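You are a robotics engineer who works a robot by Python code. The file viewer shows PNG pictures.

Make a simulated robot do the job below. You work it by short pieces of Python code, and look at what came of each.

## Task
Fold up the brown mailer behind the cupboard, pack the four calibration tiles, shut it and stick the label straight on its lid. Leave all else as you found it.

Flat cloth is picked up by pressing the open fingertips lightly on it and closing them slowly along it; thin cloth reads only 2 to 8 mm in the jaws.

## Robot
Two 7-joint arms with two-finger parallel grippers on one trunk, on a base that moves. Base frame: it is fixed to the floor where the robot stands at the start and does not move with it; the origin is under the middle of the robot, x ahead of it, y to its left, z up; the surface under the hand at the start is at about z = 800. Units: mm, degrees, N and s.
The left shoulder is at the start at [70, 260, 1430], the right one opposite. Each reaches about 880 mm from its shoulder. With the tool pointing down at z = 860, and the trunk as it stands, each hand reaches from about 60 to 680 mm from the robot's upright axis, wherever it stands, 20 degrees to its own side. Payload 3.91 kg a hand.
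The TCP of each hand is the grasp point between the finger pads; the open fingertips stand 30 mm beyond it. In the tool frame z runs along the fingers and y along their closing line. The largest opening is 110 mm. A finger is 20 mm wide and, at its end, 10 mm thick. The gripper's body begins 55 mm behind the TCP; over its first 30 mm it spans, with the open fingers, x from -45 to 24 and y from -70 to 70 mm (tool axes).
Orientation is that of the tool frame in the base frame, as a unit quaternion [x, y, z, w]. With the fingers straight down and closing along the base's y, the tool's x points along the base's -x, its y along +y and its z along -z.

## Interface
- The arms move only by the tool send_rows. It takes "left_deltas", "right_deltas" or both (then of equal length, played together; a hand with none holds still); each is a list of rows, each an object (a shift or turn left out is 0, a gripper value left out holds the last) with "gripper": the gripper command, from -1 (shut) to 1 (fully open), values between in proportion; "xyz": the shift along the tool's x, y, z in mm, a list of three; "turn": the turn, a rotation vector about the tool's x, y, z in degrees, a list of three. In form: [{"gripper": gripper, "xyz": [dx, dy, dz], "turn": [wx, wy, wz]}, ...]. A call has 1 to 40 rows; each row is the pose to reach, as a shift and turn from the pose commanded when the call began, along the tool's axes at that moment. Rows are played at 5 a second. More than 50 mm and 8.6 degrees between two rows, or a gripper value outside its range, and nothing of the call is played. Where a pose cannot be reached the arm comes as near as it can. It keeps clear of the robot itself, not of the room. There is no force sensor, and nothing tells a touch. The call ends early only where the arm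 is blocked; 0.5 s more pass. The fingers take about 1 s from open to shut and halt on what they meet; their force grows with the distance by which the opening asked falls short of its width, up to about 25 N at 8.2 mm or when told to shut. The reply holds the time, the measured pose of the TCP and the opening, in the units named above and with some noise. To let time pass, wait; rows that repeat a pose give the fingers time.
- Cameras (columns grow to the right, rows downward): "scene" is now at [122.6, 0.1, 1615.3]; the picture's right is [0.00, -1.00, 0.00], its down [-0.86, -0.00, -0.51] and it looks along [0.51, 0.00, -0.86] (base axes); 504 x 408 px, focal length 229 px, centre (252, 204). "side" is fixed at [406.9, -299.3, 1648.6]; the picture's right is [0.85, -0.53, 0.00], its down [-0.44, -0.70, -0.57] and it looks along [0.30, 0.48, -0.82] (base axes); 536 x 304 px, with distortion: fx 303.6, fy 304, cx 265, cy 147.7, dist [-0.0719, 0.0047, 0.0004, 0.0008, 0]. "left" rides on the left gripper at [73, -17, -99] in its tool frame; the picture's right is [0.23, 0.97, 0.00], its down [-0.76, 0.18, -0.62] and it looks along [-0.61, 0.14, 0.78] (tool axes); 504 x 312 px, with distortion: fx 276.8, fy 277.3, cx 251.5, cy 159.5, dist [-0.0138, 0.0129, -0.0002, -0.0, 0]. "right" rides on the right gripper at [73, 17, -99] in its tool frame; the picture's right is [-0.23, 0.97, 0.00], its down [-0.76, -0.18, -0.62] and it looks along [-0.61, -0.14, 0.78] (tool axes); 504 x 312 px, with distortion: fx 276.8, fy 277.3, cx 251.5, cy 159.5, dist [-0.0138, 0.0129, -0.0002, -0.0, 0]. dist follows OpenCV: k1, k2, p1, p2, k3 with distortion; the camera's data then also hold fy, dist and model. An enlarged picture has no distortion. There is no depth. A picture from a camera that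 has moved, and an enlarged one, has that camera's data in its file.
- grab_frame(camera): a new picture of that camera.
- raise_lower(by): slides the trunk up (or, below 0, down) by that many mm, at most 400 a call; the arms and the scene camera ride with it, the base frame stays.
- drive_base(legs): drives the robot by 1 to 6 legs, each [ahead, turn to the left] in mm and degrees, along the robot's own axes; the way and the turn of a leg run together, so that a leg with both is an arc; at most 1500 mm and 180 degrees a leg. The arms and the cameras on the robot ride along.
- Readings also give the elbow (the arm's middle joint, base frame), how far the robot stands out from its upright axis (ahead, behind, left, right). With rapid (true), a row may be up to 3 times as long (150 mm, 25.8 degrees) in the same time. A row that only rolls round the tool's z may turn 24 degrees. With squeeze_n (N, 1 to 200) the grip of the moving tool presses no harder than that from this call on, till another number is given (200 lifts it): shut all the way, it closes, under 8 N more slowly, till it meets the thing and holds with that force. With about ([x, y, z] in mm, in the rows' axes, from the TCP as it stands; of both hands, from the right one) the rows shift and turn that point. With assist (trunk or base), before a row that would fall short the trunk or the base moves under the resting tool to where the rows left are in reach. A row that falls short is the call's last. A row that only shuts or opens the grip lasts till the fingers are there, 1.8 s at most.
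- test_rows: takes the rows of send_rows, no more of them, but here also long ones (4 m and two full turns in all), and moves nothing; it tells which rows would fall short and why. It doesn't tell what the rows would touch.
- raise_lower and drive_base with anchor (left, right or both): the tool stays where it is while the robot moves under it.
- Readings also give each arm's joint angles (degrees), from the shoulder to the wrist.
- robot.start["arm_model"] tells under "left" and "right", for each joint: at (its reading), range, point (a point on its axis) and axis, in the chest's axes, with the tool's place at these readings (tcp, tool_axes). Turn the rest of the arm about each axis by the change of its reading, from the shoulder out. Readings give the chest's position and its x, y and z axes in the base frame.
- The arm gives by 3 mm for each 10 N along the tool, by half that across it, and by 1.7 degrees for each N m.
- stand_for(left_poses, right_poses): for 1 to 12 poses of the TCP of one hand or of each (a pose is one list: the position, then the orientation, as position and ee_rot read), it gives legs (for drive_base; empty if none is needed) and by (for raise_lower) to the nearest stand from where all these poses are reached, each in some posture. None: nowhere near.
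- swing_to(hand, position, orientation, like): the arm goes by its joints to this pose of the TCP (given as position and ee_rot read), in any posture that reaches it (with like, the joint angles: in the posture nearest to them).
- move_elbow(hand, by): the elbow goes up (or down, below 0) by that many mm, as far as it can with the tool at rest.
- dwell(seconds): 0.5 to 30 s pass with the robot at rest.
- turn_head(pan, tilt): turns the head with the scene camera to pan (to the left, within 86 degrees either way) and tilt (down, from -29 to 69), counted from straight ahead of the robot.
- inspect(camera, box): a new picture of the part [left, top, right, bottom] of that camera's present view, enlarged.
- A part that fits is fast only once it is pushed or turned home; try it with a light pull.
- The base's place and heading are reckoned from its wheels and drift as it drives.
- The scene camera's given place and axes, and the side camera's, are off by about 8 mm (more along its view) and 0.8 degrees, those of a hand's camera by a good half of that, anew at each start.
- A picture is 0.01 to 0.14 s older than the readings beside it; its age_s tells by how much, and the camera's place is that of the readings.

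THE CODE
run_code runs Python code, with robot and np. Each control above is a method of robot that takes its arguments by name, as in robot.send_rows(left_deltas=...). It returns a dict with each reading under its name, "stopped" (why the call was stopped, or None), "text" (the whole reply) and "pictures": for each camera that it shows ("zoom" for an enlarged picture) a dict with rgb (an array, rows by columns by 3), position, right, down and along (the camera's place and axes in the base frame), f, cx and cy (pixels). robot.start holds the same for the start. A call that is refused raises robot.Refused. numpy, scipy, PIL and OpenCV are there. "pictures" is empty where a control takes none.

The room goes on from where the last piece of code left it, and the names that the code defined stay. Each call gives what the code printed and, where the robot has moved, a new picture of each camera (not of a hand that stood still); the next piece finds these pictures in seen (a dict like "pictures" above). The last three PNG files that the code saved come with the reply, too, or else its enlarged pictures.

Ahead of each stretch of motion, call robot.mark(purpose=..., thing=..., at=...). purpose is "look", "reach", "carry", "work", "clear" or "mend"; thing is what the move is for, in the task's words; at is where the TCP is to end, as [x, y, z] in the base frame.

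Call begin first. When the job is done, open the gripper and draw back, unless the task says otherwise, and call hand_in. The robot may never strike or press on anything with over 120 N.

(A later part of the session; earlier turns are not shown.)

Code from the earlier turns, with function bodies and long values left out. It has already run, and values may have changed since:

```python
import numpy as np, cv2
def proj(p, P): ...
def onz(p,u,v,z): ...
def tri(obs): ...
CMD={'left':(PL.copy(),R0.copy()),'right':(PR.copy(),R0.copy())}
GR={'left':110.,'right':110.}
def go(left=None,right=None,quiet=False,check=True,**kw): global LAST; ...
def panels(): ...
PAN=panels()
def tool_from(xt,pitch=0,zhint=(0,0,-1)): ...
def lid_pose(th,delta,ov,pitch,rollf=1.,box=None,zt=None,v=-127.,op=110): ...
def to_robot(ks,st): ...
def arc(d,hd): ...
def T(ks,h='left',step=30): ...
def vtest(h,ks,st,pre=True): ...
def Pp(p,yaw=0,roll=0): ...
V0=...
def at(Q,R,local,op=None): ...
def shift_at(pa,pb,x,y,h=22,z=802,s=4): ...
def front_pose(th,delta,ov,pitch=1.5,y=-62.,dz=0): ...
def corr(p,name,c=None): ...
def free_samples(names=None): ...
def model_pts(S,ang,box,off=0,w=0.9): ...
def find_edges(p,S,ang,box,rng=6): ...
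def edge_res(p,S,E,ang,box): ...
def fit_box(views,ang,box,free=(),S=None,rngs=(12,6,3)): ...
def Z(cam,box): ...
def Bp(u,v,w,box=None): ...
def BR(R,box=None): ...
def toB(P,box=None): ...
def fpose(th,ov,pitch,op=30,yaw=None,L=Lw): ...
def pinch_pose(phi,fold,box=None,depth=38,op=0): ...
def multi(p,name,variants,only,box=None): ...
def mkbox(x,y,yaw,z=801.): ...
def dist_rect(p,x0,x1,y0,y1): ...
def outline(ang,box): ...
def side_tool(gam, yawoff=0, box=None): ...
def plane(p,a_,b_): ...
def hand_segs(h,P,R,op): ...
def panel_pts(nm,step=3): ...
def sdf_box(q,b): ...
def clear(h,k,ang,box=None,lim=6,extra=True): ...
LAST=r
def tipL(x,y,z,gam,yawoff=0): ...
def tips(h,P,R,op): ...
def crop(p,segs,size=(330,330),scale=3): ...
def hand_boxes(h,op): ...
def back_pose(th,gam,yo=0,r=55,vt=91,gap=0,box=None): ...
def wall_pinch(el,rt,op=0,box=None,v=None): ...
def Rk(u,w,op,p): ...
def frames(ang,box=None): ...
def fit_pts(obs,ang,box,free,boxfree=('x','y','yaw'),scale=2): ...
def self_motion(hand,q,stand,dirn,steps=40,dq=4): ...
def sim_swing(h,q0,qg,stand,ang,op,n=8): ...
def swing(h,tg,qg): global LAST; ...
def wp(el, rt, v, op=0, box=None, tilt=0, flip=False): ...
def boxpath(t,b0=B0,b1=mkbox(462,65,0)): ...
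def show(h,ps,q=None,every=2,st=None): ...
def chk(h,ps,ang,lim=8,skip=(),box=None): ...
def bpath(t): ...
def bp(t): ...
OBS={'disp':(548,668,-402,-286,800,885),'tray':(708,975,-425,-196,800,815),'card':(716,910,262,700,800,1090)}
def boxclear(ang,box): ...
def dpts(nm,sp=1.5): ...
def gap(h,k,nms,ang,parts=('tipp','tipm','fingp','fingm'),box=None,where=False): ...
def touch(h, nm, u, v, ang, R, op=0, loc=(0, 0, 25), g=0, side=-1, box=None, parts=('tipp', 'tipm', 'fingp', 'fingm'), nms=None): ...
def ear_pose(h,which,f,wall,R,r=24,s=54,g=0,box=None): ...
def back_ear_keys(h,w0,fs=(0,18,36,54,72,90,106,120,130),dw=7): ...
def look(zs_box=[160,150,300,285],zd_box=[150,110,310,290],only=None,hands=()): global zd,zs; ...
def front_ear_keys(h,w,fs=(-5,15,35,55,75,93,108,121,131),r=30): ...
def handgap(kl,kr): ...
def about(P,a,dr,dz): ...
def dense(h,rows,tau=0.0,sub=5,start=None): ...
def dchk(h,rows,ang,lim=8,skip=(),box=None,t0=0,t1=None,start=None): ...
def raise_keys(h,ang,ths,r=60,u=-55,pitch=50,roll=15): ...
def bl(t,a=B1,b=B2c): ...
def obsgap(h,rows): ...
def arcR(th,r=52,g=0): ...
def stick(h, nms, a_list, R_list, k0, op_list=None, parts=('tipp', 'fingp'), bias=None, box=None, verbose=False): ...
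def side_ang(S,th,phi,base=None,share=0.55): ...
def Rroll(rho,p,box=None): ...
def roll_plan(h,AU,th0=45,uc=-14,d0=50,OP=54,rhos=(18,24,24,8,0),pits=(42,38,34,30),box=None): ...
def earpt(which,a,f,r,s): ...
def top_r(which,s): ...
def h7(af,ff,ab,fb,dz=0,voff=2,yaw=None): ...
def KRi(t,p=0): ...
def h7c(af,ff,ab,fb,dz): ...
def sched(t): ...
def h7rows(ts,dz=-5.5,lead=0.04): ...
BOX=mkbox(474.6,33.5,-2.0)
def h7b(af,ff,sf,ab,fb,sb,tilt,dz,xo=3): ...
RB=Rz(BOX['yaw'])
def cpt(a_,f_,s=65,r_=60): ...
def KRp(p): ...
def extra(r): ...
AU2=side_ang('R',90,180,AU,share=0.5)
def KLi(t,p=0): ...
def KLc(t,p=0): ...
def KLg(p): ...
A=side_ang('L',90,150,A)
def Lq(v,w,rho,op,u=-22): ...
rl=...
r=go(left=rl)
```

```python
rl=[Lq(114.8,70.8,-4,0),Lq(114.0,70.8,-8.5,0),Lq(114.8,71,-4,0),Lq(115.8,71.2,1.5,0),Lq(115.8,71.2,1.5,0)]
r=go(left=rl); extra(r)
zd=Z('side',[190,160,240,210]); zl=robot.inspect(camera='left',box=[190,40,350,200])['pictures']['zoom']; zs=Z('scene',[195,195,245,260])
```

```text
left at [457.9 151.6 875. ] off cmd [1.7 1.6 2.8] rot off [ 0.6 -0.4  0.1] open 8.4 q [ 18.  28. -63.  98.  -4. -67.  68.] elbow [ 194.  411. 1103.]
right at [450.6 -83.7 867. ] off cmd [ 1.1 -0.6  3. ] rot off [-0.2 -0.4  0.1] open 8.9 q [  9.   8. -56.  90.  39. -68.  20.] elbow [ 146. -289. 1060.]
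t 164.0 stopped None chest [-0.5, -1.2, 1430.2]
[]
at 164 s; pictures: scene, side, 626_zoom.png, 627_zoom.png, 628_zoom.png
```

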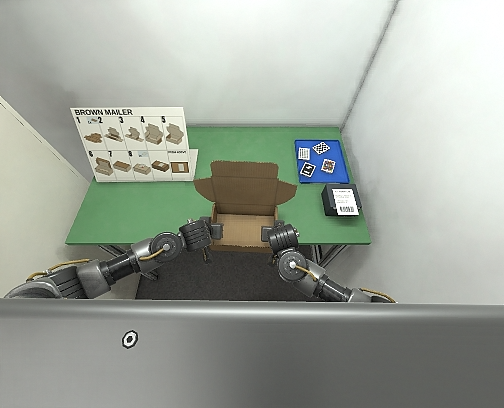

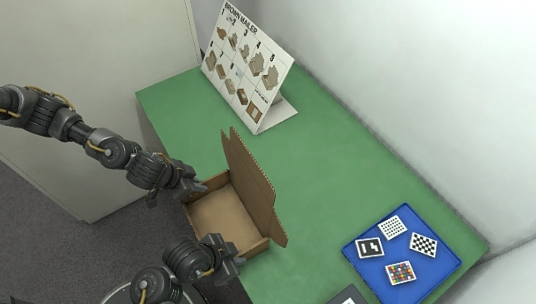

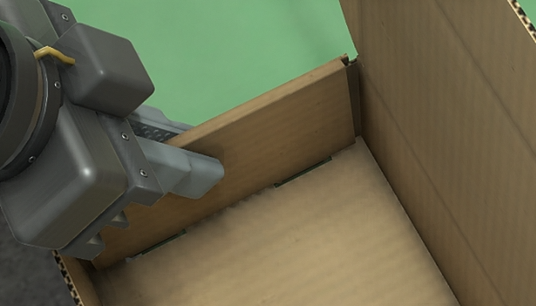

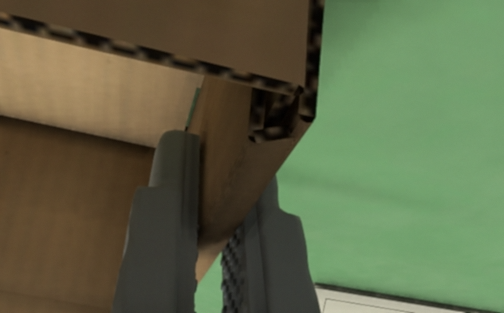

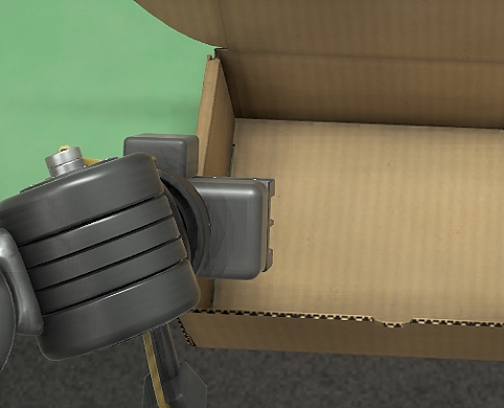

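```python
rl=[Lq(115.8,67.5,-2,0),Lq(115.4,62,-6,0),Lq(115.4,59.5,-7,0)]
r=go(left=rl); extra(r)
zd=Z('side',[190,160,240,210]); zl=robot.inspect(camera='left',box=[190,40,350,200])['pictures']['zoom']; zr=robot.inspect(camera='right',box=[160,40,320,200])['pictures']['zoom']
```

```text
left at [456.9 148.1 873.1] off cmd [ 0.8 -1.5 12.6] rot off [-1.6 -0.8 -0. ] open 11.3 q [ 23.  26. -72.  97.   4. -72.  65.] elbow [ 216.  400. 1109.]
right at [450.2 -83.8 867. ] off cmd [ 0.7 -0.7  3. ] rot off [-0.2 -0.3 -0.2] open 8.9 q [  9.   8. -56.  90.  39. -68.  20.] elbow [ 147. -286. 1063.]
t 165.1 stopped None chest [-2.4, 0.4, 1430.0]
[]
at 165 s; pictures: scene, left, side, 632_zoom.png, 633_zoom.png, 634_zoom.png
```

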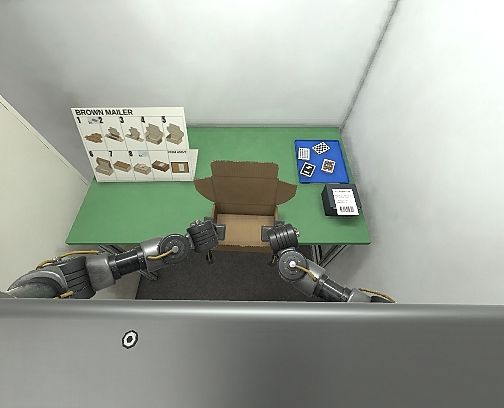

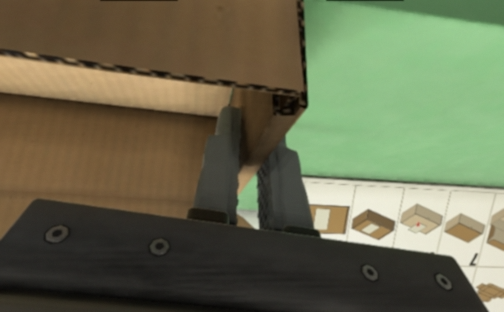

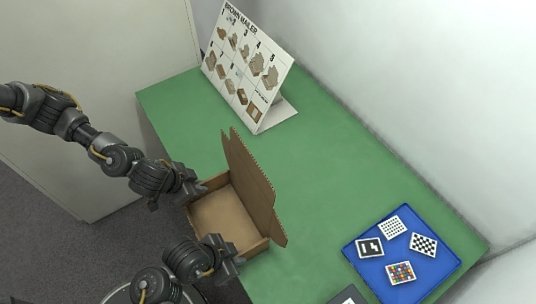

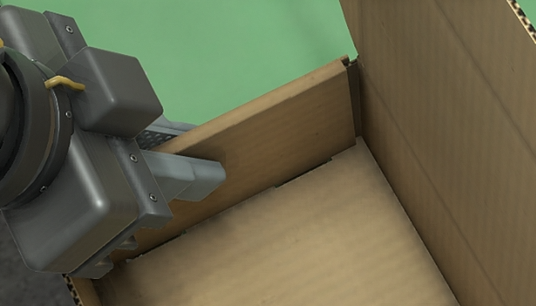

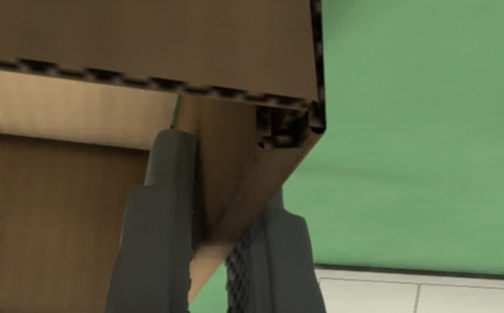

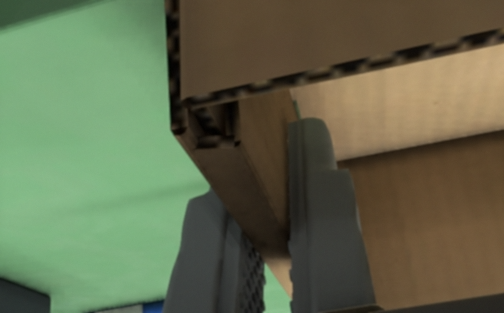

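```python
def Sq(h,u,w,p,op,rho=0):
    return (Bp(u,116.2 if h=='left' else -117.4,w)+(np.array([-0.5,0,-2.3]) if h=='left' else 0),Rroll(rho if h=='right' else -rho,p),op)
rl=[Lq(115.6,68,-2,0),Sq('left',-22,72,30.5,18),Sq('left',-12,67,32,18),Sq('left',8,57,34,18),Sq('left',22,49,36,18),Sq('left',25,43,36,18),Sq('left',25,39,36,18)]
rr=[Sq('right',-21,65,30,0),Sq('right',-21,66,30,18),Sq('right',-12,63,32,18),Sq('right',8,56,34,18),Sq('right',22,49,36,18),Sq('right',25,43,36,18),Sq('right',25,39,36,18)]
A=side_ang('L',90,180,A,share=0.5)
print(clear('left',rl[-1],A,lim=10),clear('right',rr[-1],A,lim=10))
robot.mark(purpose='work',thing='tops of both inner walls of the mailer',at=rr[-1][0].round(0).tolist())
r=go(left=rl,right=rr); extra(r)
zd=Z('side',[170,150,290,280]); zl=robot.inspect(camera='left',box=[170,20,400,220])['pictures']['zoom']; zr=robot.inspect(camera='right',box=[110,20,340,220])['pictures']['zoom']
```

```text
['tipp/base 8', 'tipm/base 6', 'cam/front -0', 'fingp/fearL 8', 'mountp/fearL 7', 'fingm/fearL 9', 'mountm/fearL 9', 'house/fearL -2', 'cam/fearL -0', 'tipp/bearL 7', 'fingp/bearL 7', 'tipm/bearL 9', 'fingm/bearL 9', 'tipp/outL 5', 'fingp/outL 5', 'mountp/outL 5', 'house/outL -7', 'cam/outL 3', 'fingp/rimL 5', 'mountp/rimL 5', 'fingm/rimL 5', 'mountm/rimL 5', 'house/rimL -7', 'cam/rimL 9', 'tipm/inL 5', 'fingm/inL 5', 'mountm/inL 5', 'house/inL -7', 'cam/inL 8', 'tipp/table 8', 'tipm/table 8'] ['tipp/base 8', 'cam/front -1', 'fingp/fearR 8', 'mountp/fearR 8', 'fingm/fearR 9', 'mountm/fearR 9', 'house/fearR -1', 'cam/fearR -0', 'tipp/bearR 7', 'fingp/bearR 7', 'tipm/bearR 9', 'fingm/bearR 9', 'tipp/outR 10', 'fingp/outR 10', 'tipm/outR 6', 'fingm/outR 6', 'mountm/outR 6', 'house/outR -5', 'cam/outR 3', 'fingp/rimR 4', 'mountp/rimR 4', 'fingm/rimR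 6', 'mountm/rimR 6', 'house/rimR -6', 'cam/rimR 7', 'tipp/inR 4', 'fingp/inR 4', 'mountp/inR 4', 'house/inR -6', 'cam/inR 7', 'tipp/table 10', 'tipm/table 10']
left at [502.4 147.3 845.9] off cmd [-0.7 -1.5  8.2] rot off [-0.5  0.1 -0.3] open 18.3 q [ 23.  24. -68.  85.   6. -56.  64.] elbow [ 220.  388. 1104.]
right at [495.7 -82.9 846.1] off cmd [0.2 1.8 6.1] rot off [ 0.4  0.5 -0.2] open 17.9 q [ 10.   5. -50.  79.  31. -56.  24.] elbow [ 158. -268. 1063.]
t 166.8 stopped None chest [-2.7, 0.6, 1430.4]
[]
at 167 s; pictures: scene, right, left, side, 638_zoom.png, 639_zoom.png, 640_zoom.png
```

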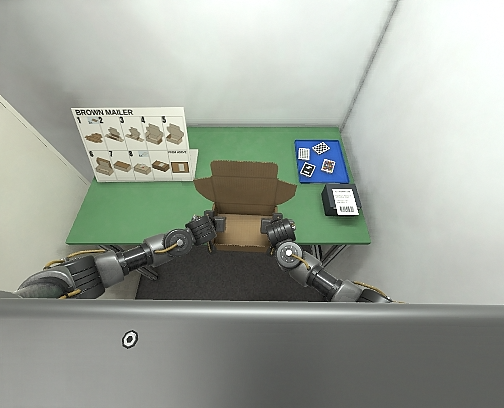

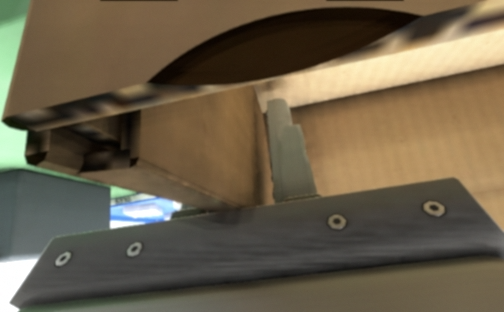

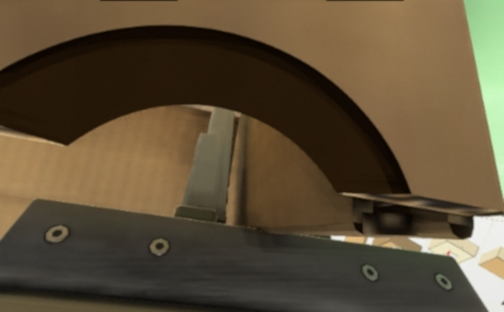

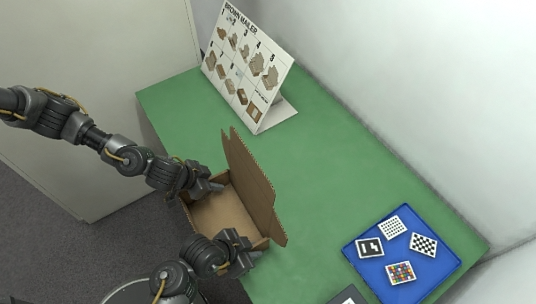

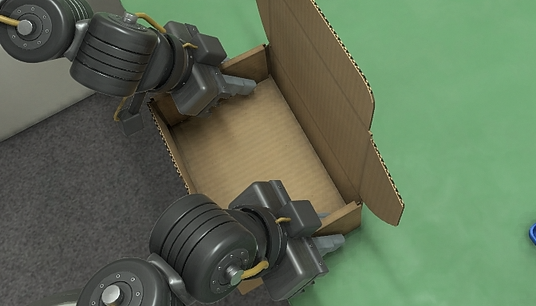

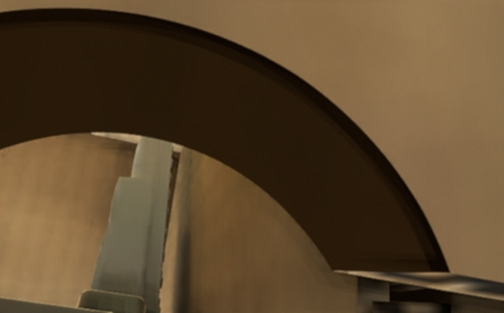

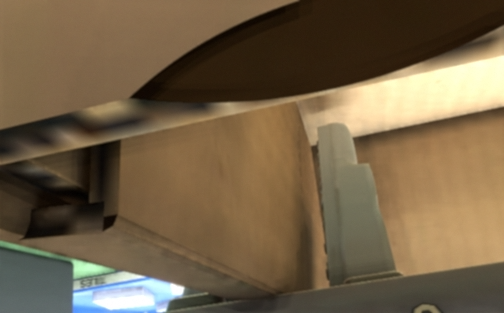

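```python
import inspect as _i
print(BOX,A)
print(PAN)
print(OBS)
print(CMD,GR)
look()
```

```text
{'c': array([474.6,  33.5, 801. ]), 'yaw': -2.0} {'front': 86, 'back': 84.5, 'lid': -1, 'fearL': 90, 'fearR': 90, 'bearL': 90, 'outL': 90, 'bearR': 90, 'tuck': 3, 'outR': 90, 'inR': 90.0, 'rimR': 90.0, 'rimL': 90.0, 'inL': 90.0}
{'base': (None, None, None, [(-76.5, -119.3), (76.5, -119.3), (76.5, 119.3), (-76.5, 119.3)]), 'front': ('base', (-76.5, 0), (0, 1), [(-76.5, -116.8), (-76.5, 116.8), (-151, 116.8), (-151, -116.8)]), 'back': ('base', (76.5, 0), (0, -1), [(76.5, -116.8), (76.5, 116.8), (150, 116.8), (150, -116.8)]), 'lid': ('back', (150, 0), (0, -1), [(150, -109.5), (150, 109.5), (298, 109.5), (298, -109.5)]), 'tuck': ('lid', (298, 0), (0, -1), [(298, -105), (298, 105), (350, 105), (363, 100), (368, 87), (368, -87), (363, -100), (350, -105)]), 'fearL': ('front', (0, 116.8), (1, 0), [(-79.5, 116.8), (-79.5, 185), (-83, 189), (-133, 189), (-146, 165), (-149, 116.8)]), 'bearL': ('back', (0, 116.8), (1, 0), [(79, 116.8), (79, 185), (83, 189), (132, 189), (144.5, 165), (148, 116.8)]), 'flapL': ('lid', (0, 109.5), (1, 0), [(152, 109.5), (154, 121), (161, 134), (175, 147), (193, 161), (215, 174.3), (269, 174.3), (291, 109.5)]), 'outL': ('base', (0, 119.3), (1, 0), [(-77.7, 119.3), (77.7, 119.3), (77.7, 195.3), (-77.7, 195.3)]), 'rimL': ('outL', (0, 195.3), (1, 0), [(-73.7, 195.3), (73.7, 195.3), (73.5, 201.7), (-73.5, 201.7)]), 'inL': ('rimL', (0, 201.7), (1, 0), [(-73.5, 201.7), (73.5, 201.7), (70.5, 274.5), (54, 274.5), (53, 277), (27, 277), (26, 274.5), (-26, 274.5), (-27, 277), (-53, 277), (-54, 274.5), (-70.5, 274.5)]), 'fearR': ('front', (0, -116.8), (-1, 0), [(-79.5, -116.8), (-79.5, -185), (-83, -189), (-133, -189), (-146, -165), (-149, -116.8)]), 'bearR': ('back',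 (0, -116.8), (-1, 0), [(79, -116.8), (79, -185), (83, -189), (132, -189), (144.5, -165), (148, -116.8)]), 'flapR': ('lid', (0, -109.5), (-1, 0), [(152, -109.5), (154, -121), (161, -134), (175, -147), (193, -161), (215, -174.3), (269, -174.3), (291, -109.5)]), 'outR': ('base', (0, -119.3), (-1, 0), [(-77.7, -119.3), (77.7, -119.3), (77.7, -195.3), (-77.7, -195.3)]), 'rimR': ('outR', (0, -195.3), (-1, 0), [(-73.7, -195.3), (73.7, -195.3), (73.5, -201.7), (-73.5, -201.7)]), 'inR': ('rimR', (0, -201.7), (-1, 0), [(-73.5, -201.7), (73.5, -201.7), (70.5, -274.5), (54, -274.5), (53, -277), (27, -277), (26, -274.5), (-26, -274.5), (-27, -277), (-53, -277), (-54, -274.5), (-70.5, -274.5)])}
{'disp': (548, 668, -402, -286, 800, 885), 'tray': (708, 975, -425, -196, 800, 815), 'card': (716, 910, 262, 700, 800, 1090), 'label': (518, 660, -388, -302, 872, 888)}
{'left': (array([503.14009219, 148.75672668, 837.7       ]), array([[-0.80852416,  0.0348995 ,  0.58742719],
       [ 0.02823429,  0.99939083, -0.02051341],
       [-0.58778525,  0.        , -0.80901699]])), 'right': (array([495.48756976, -84.70097051, 840.        ]), array([[-0.80852416,  0.0348995 ,  0.58742719],
       [ 0.02823429,  0.99939083, -0.02051341],
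       [-0.58778525,  0.        , -0.80901699]]))} {'left': 18, 'right': 18}
at 167 s; pictures: a.png, b.png
```

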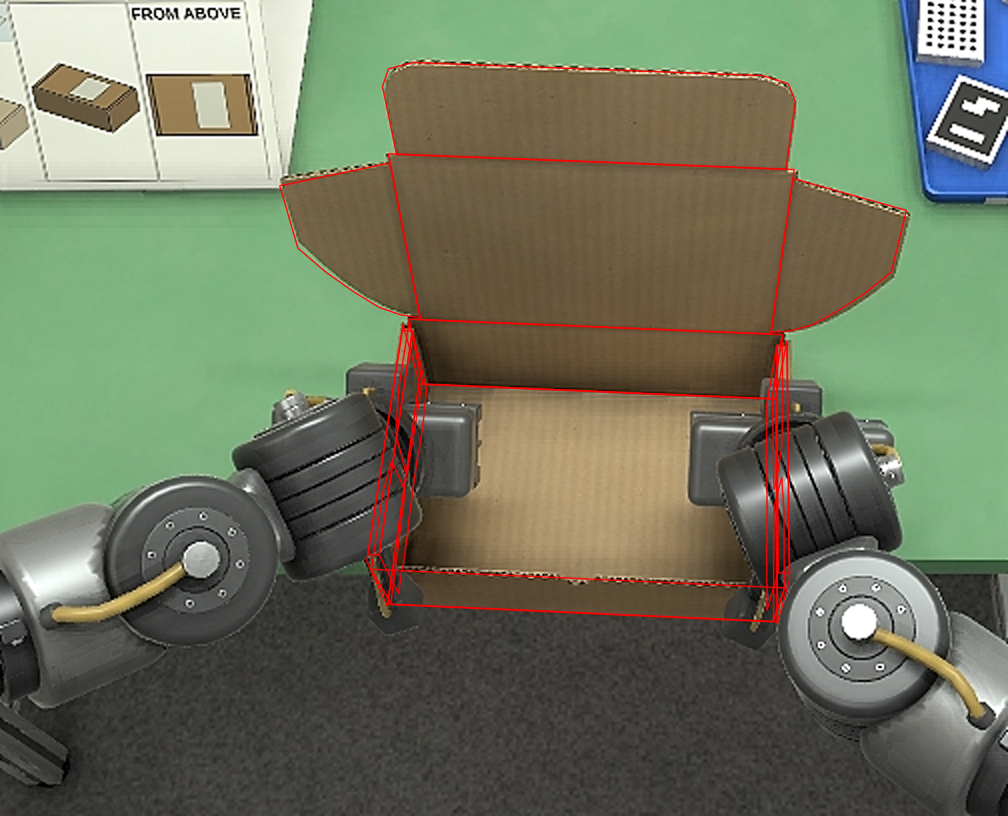

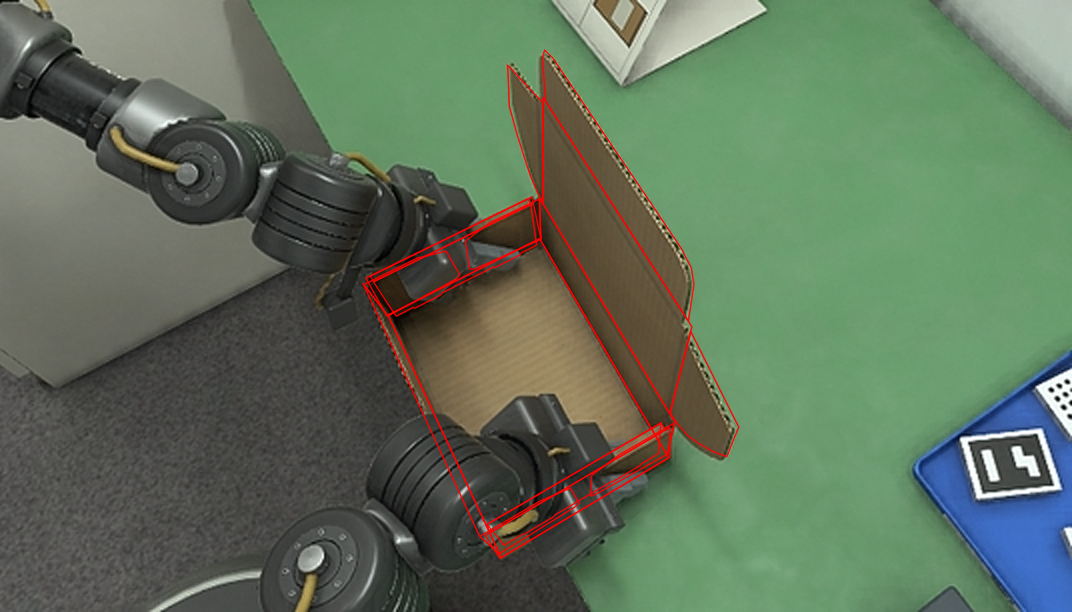

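```python
from PIL import Image
print(type(V0['card']), V0['card'].keys() if isinstance(V0['card'],dict) else '')
Image.fromarray(V0['card']['rgb']).save('card.png')
s=robot.grab_frame(camera='scene')['pictures']['scene']
Image.fromarray(s['rgb']).resize((1008,816),Image.BICUBIC).save('s.png')
s=robot.grab_frame(camera='side')['pictures']['side']
Image.fromarray(s['rgb']).resize((1072,608),Image.BICUBIC).save('d.png')
import dis
print(LAST.keys())
print(LAST['text'])
```

```text
<class 'dict'> dict_keys(['position', 'right', 'down', 'along', 'f', 'cx', 'cy', 'age_s', 'rgb'])
dict_keys(['stopped', 'text', 't', 'left_position', 'left_ee_rot', 'left_opening', 'left_joint angles', 'left_elbow', 'right_position', 'right_ee_rot', 'right_opening', 'right_joint angles', 'right_elbow', "left joints allow a turn about the tool's z of", "right joints allow a turn about the tool's z of", 'trunk travel left (down, up)', 'robot x, y, heading', 'stands out', 'chest position', 'chest axes', 'head pan, tilt', 'pictures'])
t: 166.8
left_position: [502.4, 147.3, 845.9]
left_ee_rot: [0.018, 0.951, -0.01, 0.308]
left_opening: 18.3
left_joint angles: [22.6, 23.9, -68.1, 85.1, 5.6, -56.5, 63.7]
left_elbow: [220.2, 388.5, 1104.1]
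right_position: [495.7, -82.9, 846.1]
right_ee_rot: [0.019, 0.952, -0.003, 0.305]
right_opening: 17.9
right_joint angles: [10.4, 4.7, -50.4, 79.1, 31.0, -56.0, 24.3]
right_elbow: [158.0, -268.1, 1063.3]
left joints allow a turn about the tool's z of: [330.0, -150.0]
right joints allow a turn about the tool's z of: [50.0, -350.0]
trunk travel left (down, up): [-941.0, -1.0]
robot x, y, heading: [-2.8, -0.6, -0.1]
stands out: [529.0, 284.0, 467.0, 345.0]
chest position: [-2.7, 0.6, 1430.4]
chest axes: [[1.0, 0.0002, 0.0026], [-0.0002, 1.0, 0.0001], [-0.0026, -0.0001, 1.0]]
head pan, tilt: [0.2, 59.6]
at 167 s; pictures: card.png, s.png, d.png
```

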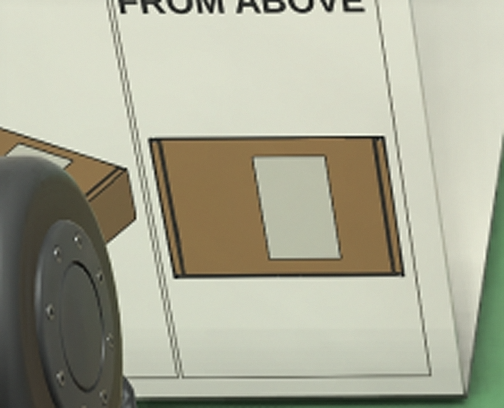

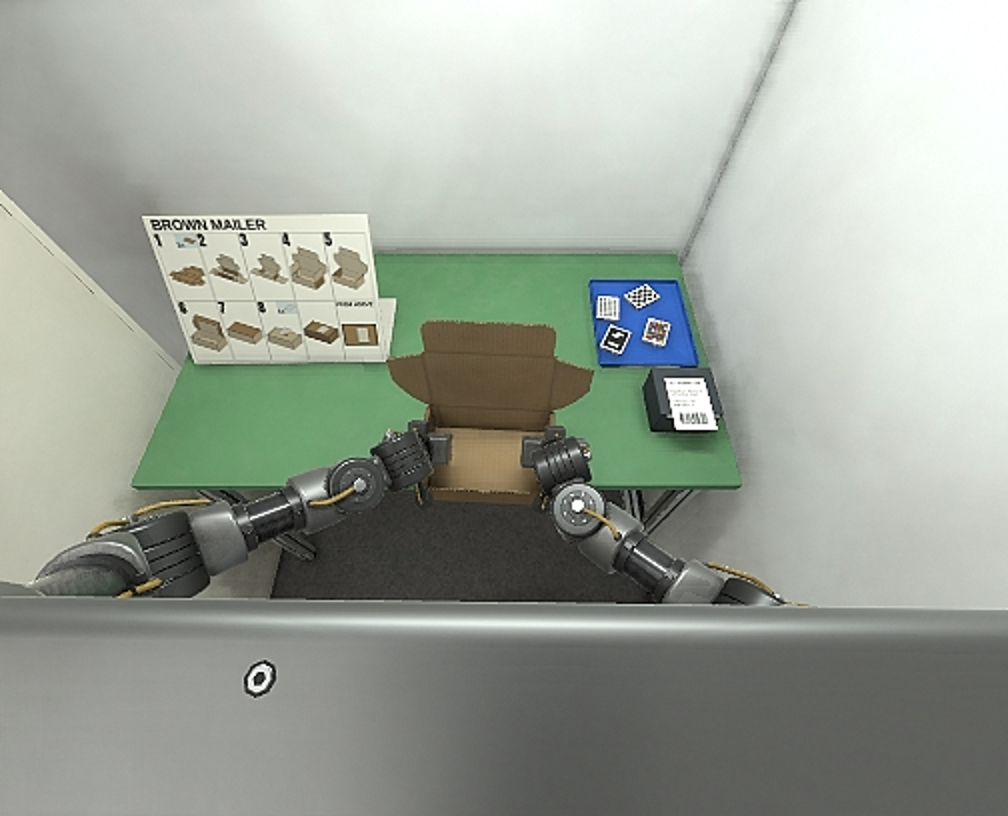

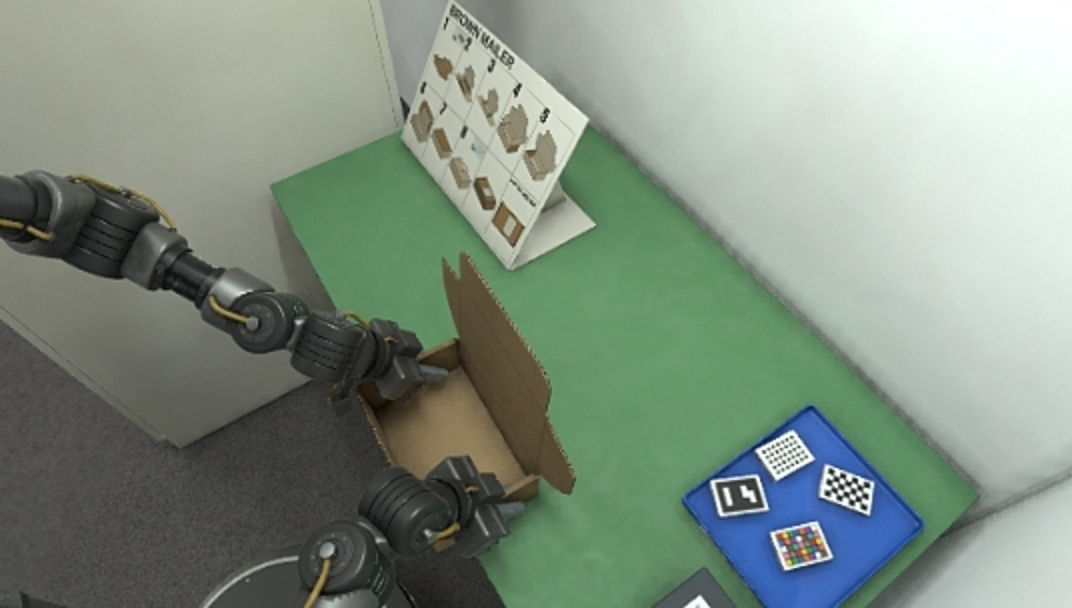

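```python
c1=Z('scene',[88,145,148,185]); c2=Z('scene',[135,145,195,185])
im=np.vstack([c1['rgb'],c2['rgb']]); Image.fromarray(im).resize((im.shape[1]*2,im.shape[0]*2),Image.BICUBIC).save('card.png')
tS=Z('scene',[288,133,358,189]); Image.fromarray(tS['rgb']).resize((tS['rgb'].shape[1]*2,tS['rgb'].shape[0]*2),Image.BICUBIC).save('t1.png')
tD=Z('side',[336,198,470,304]); Image.fromarray(tD['rgb']).resize((tD['rgb'].shape[1]*2,tD['rgb'].shape[0]*2),Image.BICUBIC).save('t2.png')
print(c1['rgb'].shape,tS['rgb'].shape,tD['rgb'].shape)
```

```text
(408, 504, 3) (408, 504, 3) (306, 536, 3)
at 167 s; pictures: card.png, t1.png, t2.png
```

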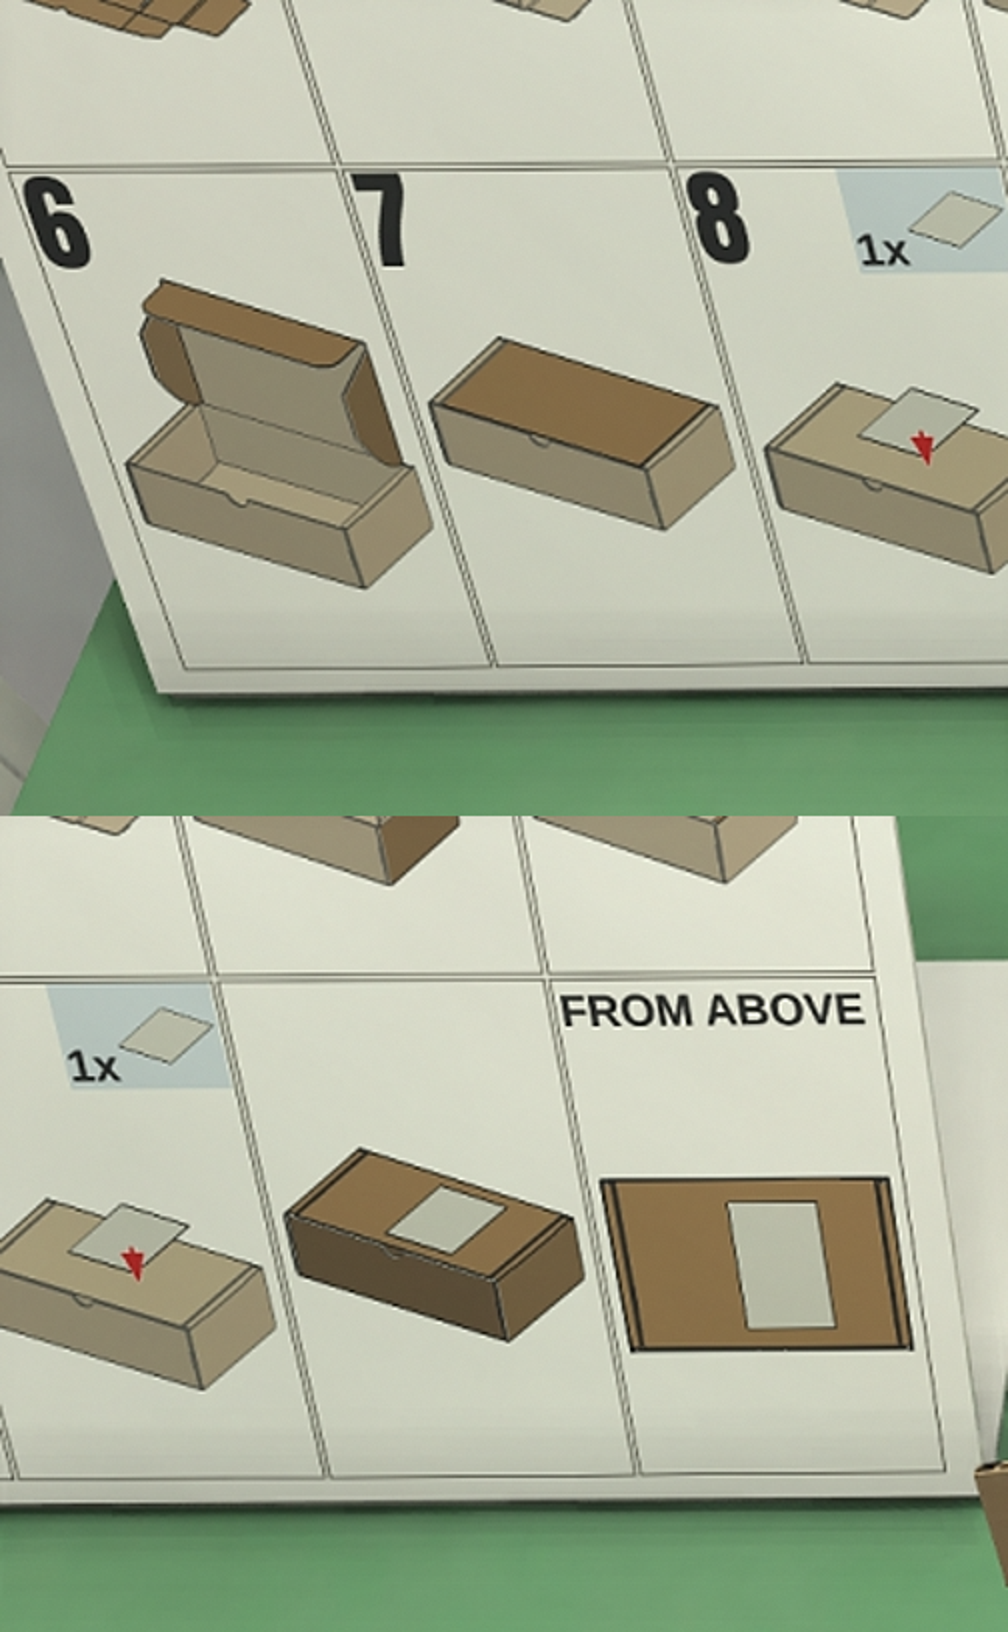

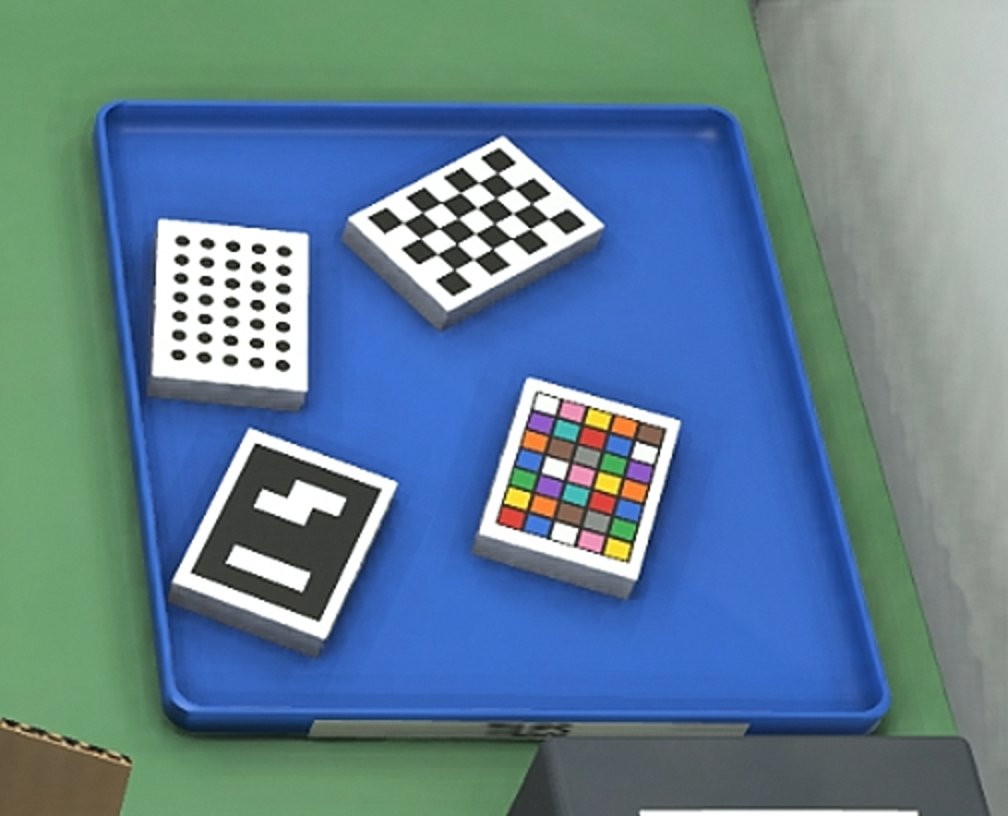

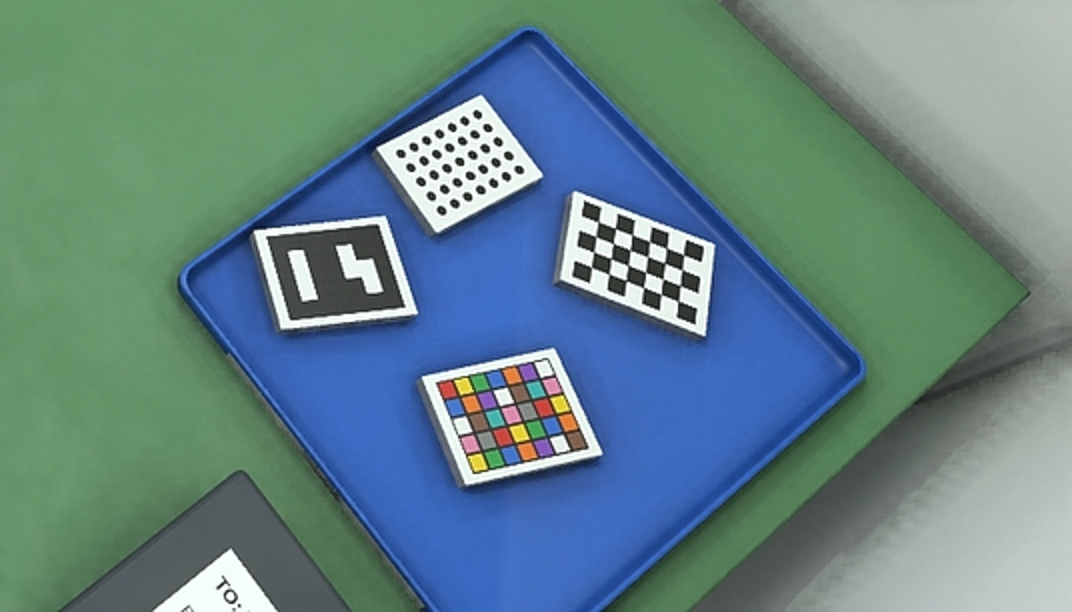

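```python
TP={'dots':[((158,219),(482,95)),((309,233),(543,176)),((306,392),(438,233)),((150,375),(377,149))],
'checker':[((503,135),(716,243)),((606,226),(705,337)),((446,313),(560,282)),((346,217),(575,191))],
'marker':[((250,429),(386,215)),((398,481),(417,315)),((324,641),(281,331)),((171,583),(254,230))],
'colour':[((527,378),(555,348)),((682,419),(603,455)),((635,582),(466,486)),((477,535),(421,377))]}
def px(p): return (p[0]/2-0.25,p[1]/2-0.25)
TILE={}
for k,v in TP.items():
    C=[]
    for a,b in v:
        r=tri([(tS,*px(a)),(tD,*px(b))])
        C.append(r[0] if isinstance(r,tuple) else r)
        print(k,r)
    C=np.array(C); TILE[k]=C
    print('  centre',C.mean(0).round(1),'sides',[round(np.linalg.norm((C[i]-C[(i+1)%4])[:2]),1) for i in range(4)])
dS=Z('scene',[310,175,372,225]); Image.fromarray(dS['rgb']).resize((1008,816),Image.BICUBIC).save('t1.png')
dD=Z('side',[280,264,400,304]); Image.fromarray(dD['rgb']).resize((1072,612),Image.BICUBIC).save('t2.png')
```

```text
dots (array([ 910.31076176, -217.66943741,  810.23135339]), [np.float64(0.2574859488384575), np.float64(0.25748594883845444)])
dots (array([ 902.43001804, -266.42896574,  812.62119378]), [np.float64(0.2275648598570946), np.float64(0.22756485985711244)])
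dots (array([ 836.33873469, -258.42083502,  809.48163626]), [np.float64(0.15705168735596878), np.float64(0.15705168735629907)])
dots (array([ 841.98134149, -209.00940763,  809.92597597]), [np.float64(0.6072757910129775), np.float64(0.6072757910130119)])
  centre [ 872.8 -237.9  810.6] sides [np.float64(49.4), np.float64(66.6), np.float64(49.7), np.float64(68.9)]
checker (array([ 950.72313718, -338.02847752,  810.44381986]), [np.float64(0.07502788524227212), np.float64(0.07502788524250839)])
checker (array([ 908.00257682, -365.74856934,  811.66329482]), [np.float64(0.12505380044876827), np.float64(0.1250538004488081)])
checker (array([ 870.53923507, -308.6224261 ,  809.09867685]), [np.float64(0.7806371559328574), np.float64(0.7806371559327984)])
checker (array([ 912.04638636, -280.60070901,  810.04219032]), [np.float64(0.4923097506860398), np.float64(0.4923097506858901)])
  centre [ 910.3 -323.3  810.3] sides [np.float64(50.9), np.float64(68.3), np.float64(50.1), np.float64(69.2)]
marker (array([ 819.22112241, -237.85812189,  811.60484522]), [np.float64(0.29205983366613847), np.float64(0.29205983366599625)])
marker (array([ 796.01505958, -282.01537026,  813.64798871]), [np.float64(0.5754704255046994), np.float64(0.5754704255049186)])
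marker (array([ 734.59381935, -251.73441432,  811.81136985]), [np.float64(0.3339663785729209), np.float64(0.3339663785726333)])
marker (array([ 757.37585088, -207.09066003,  810.93145745]), [np.float64(0.08442692472590836), np.float64(0.08442692472598871)])
  centre [ 776.8 -244.7  812. ] sides [np.float64(49.9), np.float64(68.5), np.float64(50.1), np.float64(69.1)]
colour (array([ 842.60164011, -330.03551947,  810.34925006]), [np.float64(0.01580189854807029), np.float64(0.01580189854781576)])
colour (array([ 822.94125167, -375.75310514,  813.55662865]), [np.float64(0.36303509683619933), np.float64(0.3630350968361924)])
colour (array([ 759.61001619, -351.04250166,  810.68922238]), [np.float64(0.22629225029352124), np.float64(0.22629225029343455)])
colour (array([ 777.11736102, -304.51217664,  811.18120567]), [np.float64(0.16988510664323567), np.float64(0.16988510664340434)])
  centre [ 800.6 -340.3  811.4] sides [np.float64(49.8), np.float64(68.0), np.float64(49.7), np.float64(70.3)]
at 167 s; pictures: t1.png, t2.png
```

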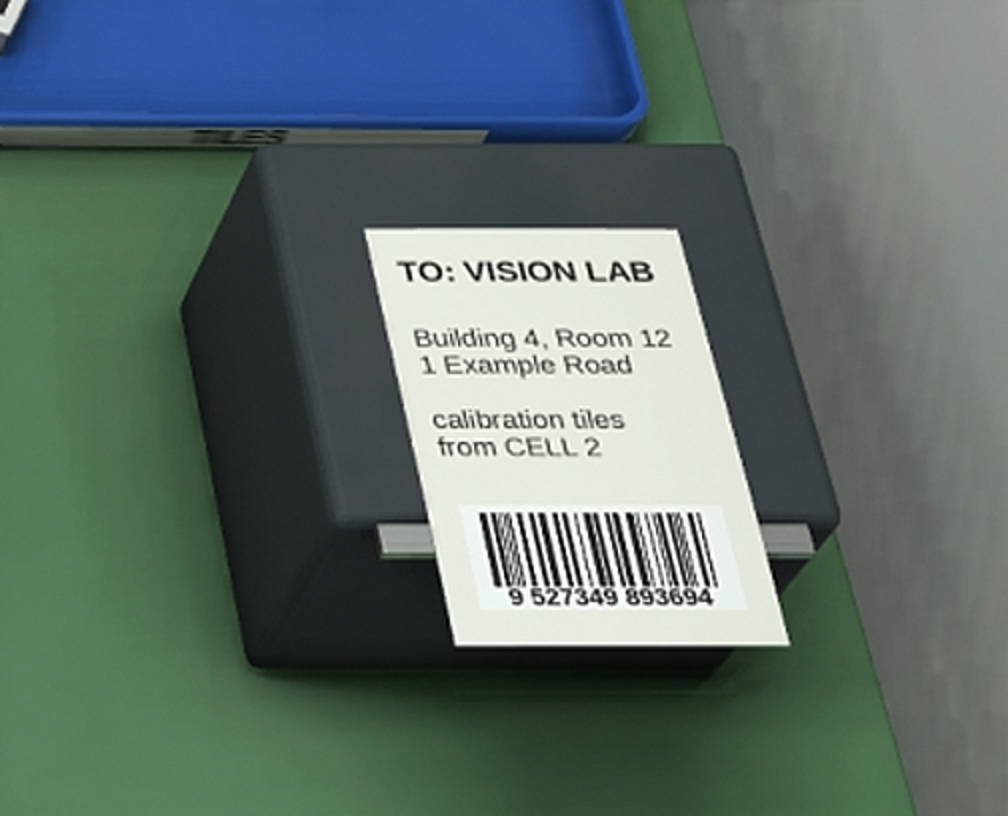

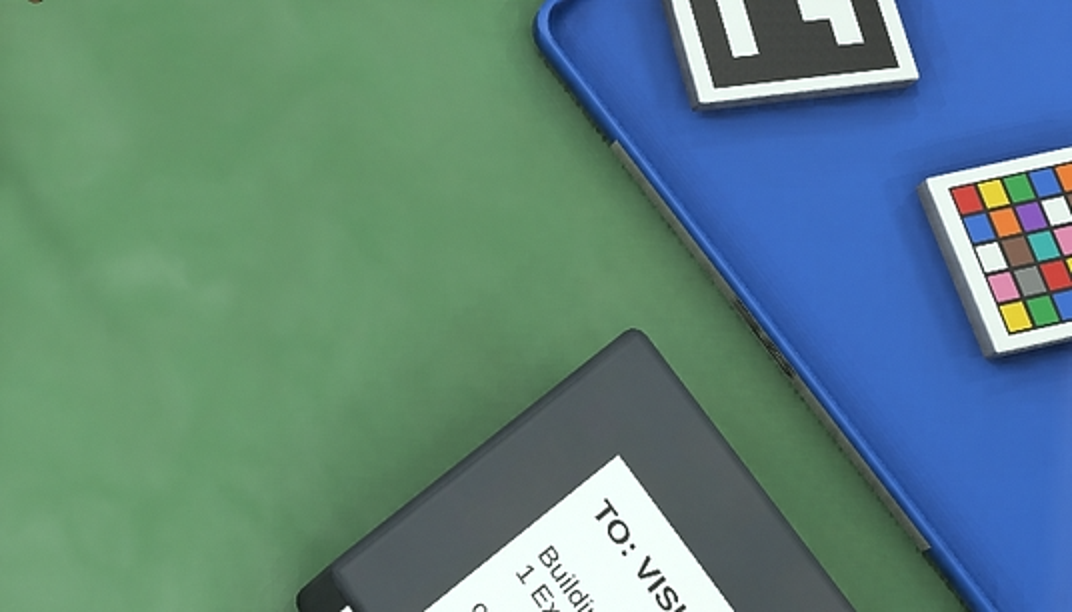

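```python
for a,b in [((255,146),(635,328)),((364,228),(619,456)),((332,527),(332,570))]:
    print(tri([(dS,*px(a)),(dD,*px(b))]))
def height(p,top,bot,zb):
    B=onz(p,*px(bot),zb); 
    zs_=np.arange(zb,zb+130,0.1); e=[np.linalg.norm(np.array(proj(p,np.array([B[0],B[1],z]))).ravel()[:2]-np.array(px(top))) for z in zs_]
    i=int(np.argmin(e)); return B.round(1),round(zs_[i]-zb,1),round(e[i],1)
print('dots',height(tS,(306,392),(300,410),802))
print('marker',height(tS,(324,641),(317,657),802))
print('colour',height(tS,(635,582),(626,599),802))
print('checker',height(tS,(446,313),(442,329),802))
print('disp near-left',height(dS,(332,527),(247,668),800))
print('disp far-left',height(dS,(255,146),(181,310),800))
for z in (875,880,885):
    L=np.array([onz(dS,*px(p),z) for p in [(364,228),(679,229),(791,646),(456,645)]])
    print(z,L.round(1).tolist(),[round(np.linalg.norm(L[i]-L[(i+1)%4]),1) for i in range(4)])
    print('  lip',[onz(dS,*px(p),z).round(1) for p in [(376,523),(381,550),(814,550)]])
# tray rim corners
for a,b in [((100,105),(528,28)),((735,110),(864,365)),((170,705),(180,280))]:
    print(tri([(tS,*px(a)),(tD,*px(b))]))
```

```text
(array([ 656.15931125, -289.75602767,  871.85447082]), [np.float64(0.45283140963234064), np.float64(0.4528314096325515)])
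(array([ 630.47527832, -311.32526162,  874.47569224]), [np.float64(0.3027987554373461), np.float64(0.30279875543733115)])
(array([ 550.57283997, -291.93311681,  868.98290175]), [np.float64(0.09717615676849775), np.float64(0.09717615676841618)])
dots (array([ 835.5, -257.9,  802. ]), np.float64(8.6), np.float64(0.1))
marker (array([ 736.2, -251.7,  802. ]), np.float64(8.3), np.float64(0.5))
colour (array([ 760. , -350.8,  802. ]), np.float64(8.6), np.float64(0.3))
checker (array([ 870.9, -308.6,  802. ]), np.float64(7.3), np.float64(0.9))
disp near-left (array([ 549.5, -291.4,  800. ]), np.float64(70.7), np.float64(0.2))
disp far-left (array([ 655.1, -290.1,  800. ]), np.float64(72.9), np.float64(2.5))
875 [[630.4, -310.9, 875.0], [631.1, -387.1, 875.0], [517.4, -388.5, 875.0], [516.7, -312.7, 875.0]] [np.float64(76.1), np.float64(113.7), np.float64(75.8), np.float64(113.7)]
  lip [array([ 548.2, -300. ,  875. ]), array([ 541.1, -299.9,  875. ]), array([ 542.4, -399.4,  875. ])]
880 [[626.9, -308.8, 880.0], [627.6, -384.4, 880.0], [514.7, -385.9, 880.0], [514.0, -310.6, 880.0]] [np.float64(75.6), np.float64(113.0), np.float64(75.3), np.float64(112.9)]
  lip [array([ 545.4, -297.9,  880. ]), array([ 538.3, -297.9,  880. ]), array([ 539.5, -396.7,  880. ])]
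885 [[623.5, -306.7, 885.0], [624.2, -381.8, 885.0], [512.0, -383.2, 885.0], [511.3, -308.5, 885.0]] [np.float64(75.1), np.float64(112.2), np.float64(74.8), np.float64(112.2)]
  lip [array([ 542.5, -295.9,  885. ]), array([ 535.5, -295.8,  885. ]), array([ 536.7, -394. ,  885. ])]
(array([ 960.8664107 , -203.08818308,  811.02705016]), [np.float64(1.2175217375423222), np.float64(1.2175217375422243)])
(array([ 958.9701643 , -415.9321494 ,  815.55008598]), [np.float64(0.7307957790000994), np.float64(0.7307957790002594)])
(array([ 711.60032002, -204.36855208,  807.61385617]), [np.float64(1.8583231148832517), np.float64(1.858323114883135)])
at 167 s; pictures: none, as the robot has not moved
```

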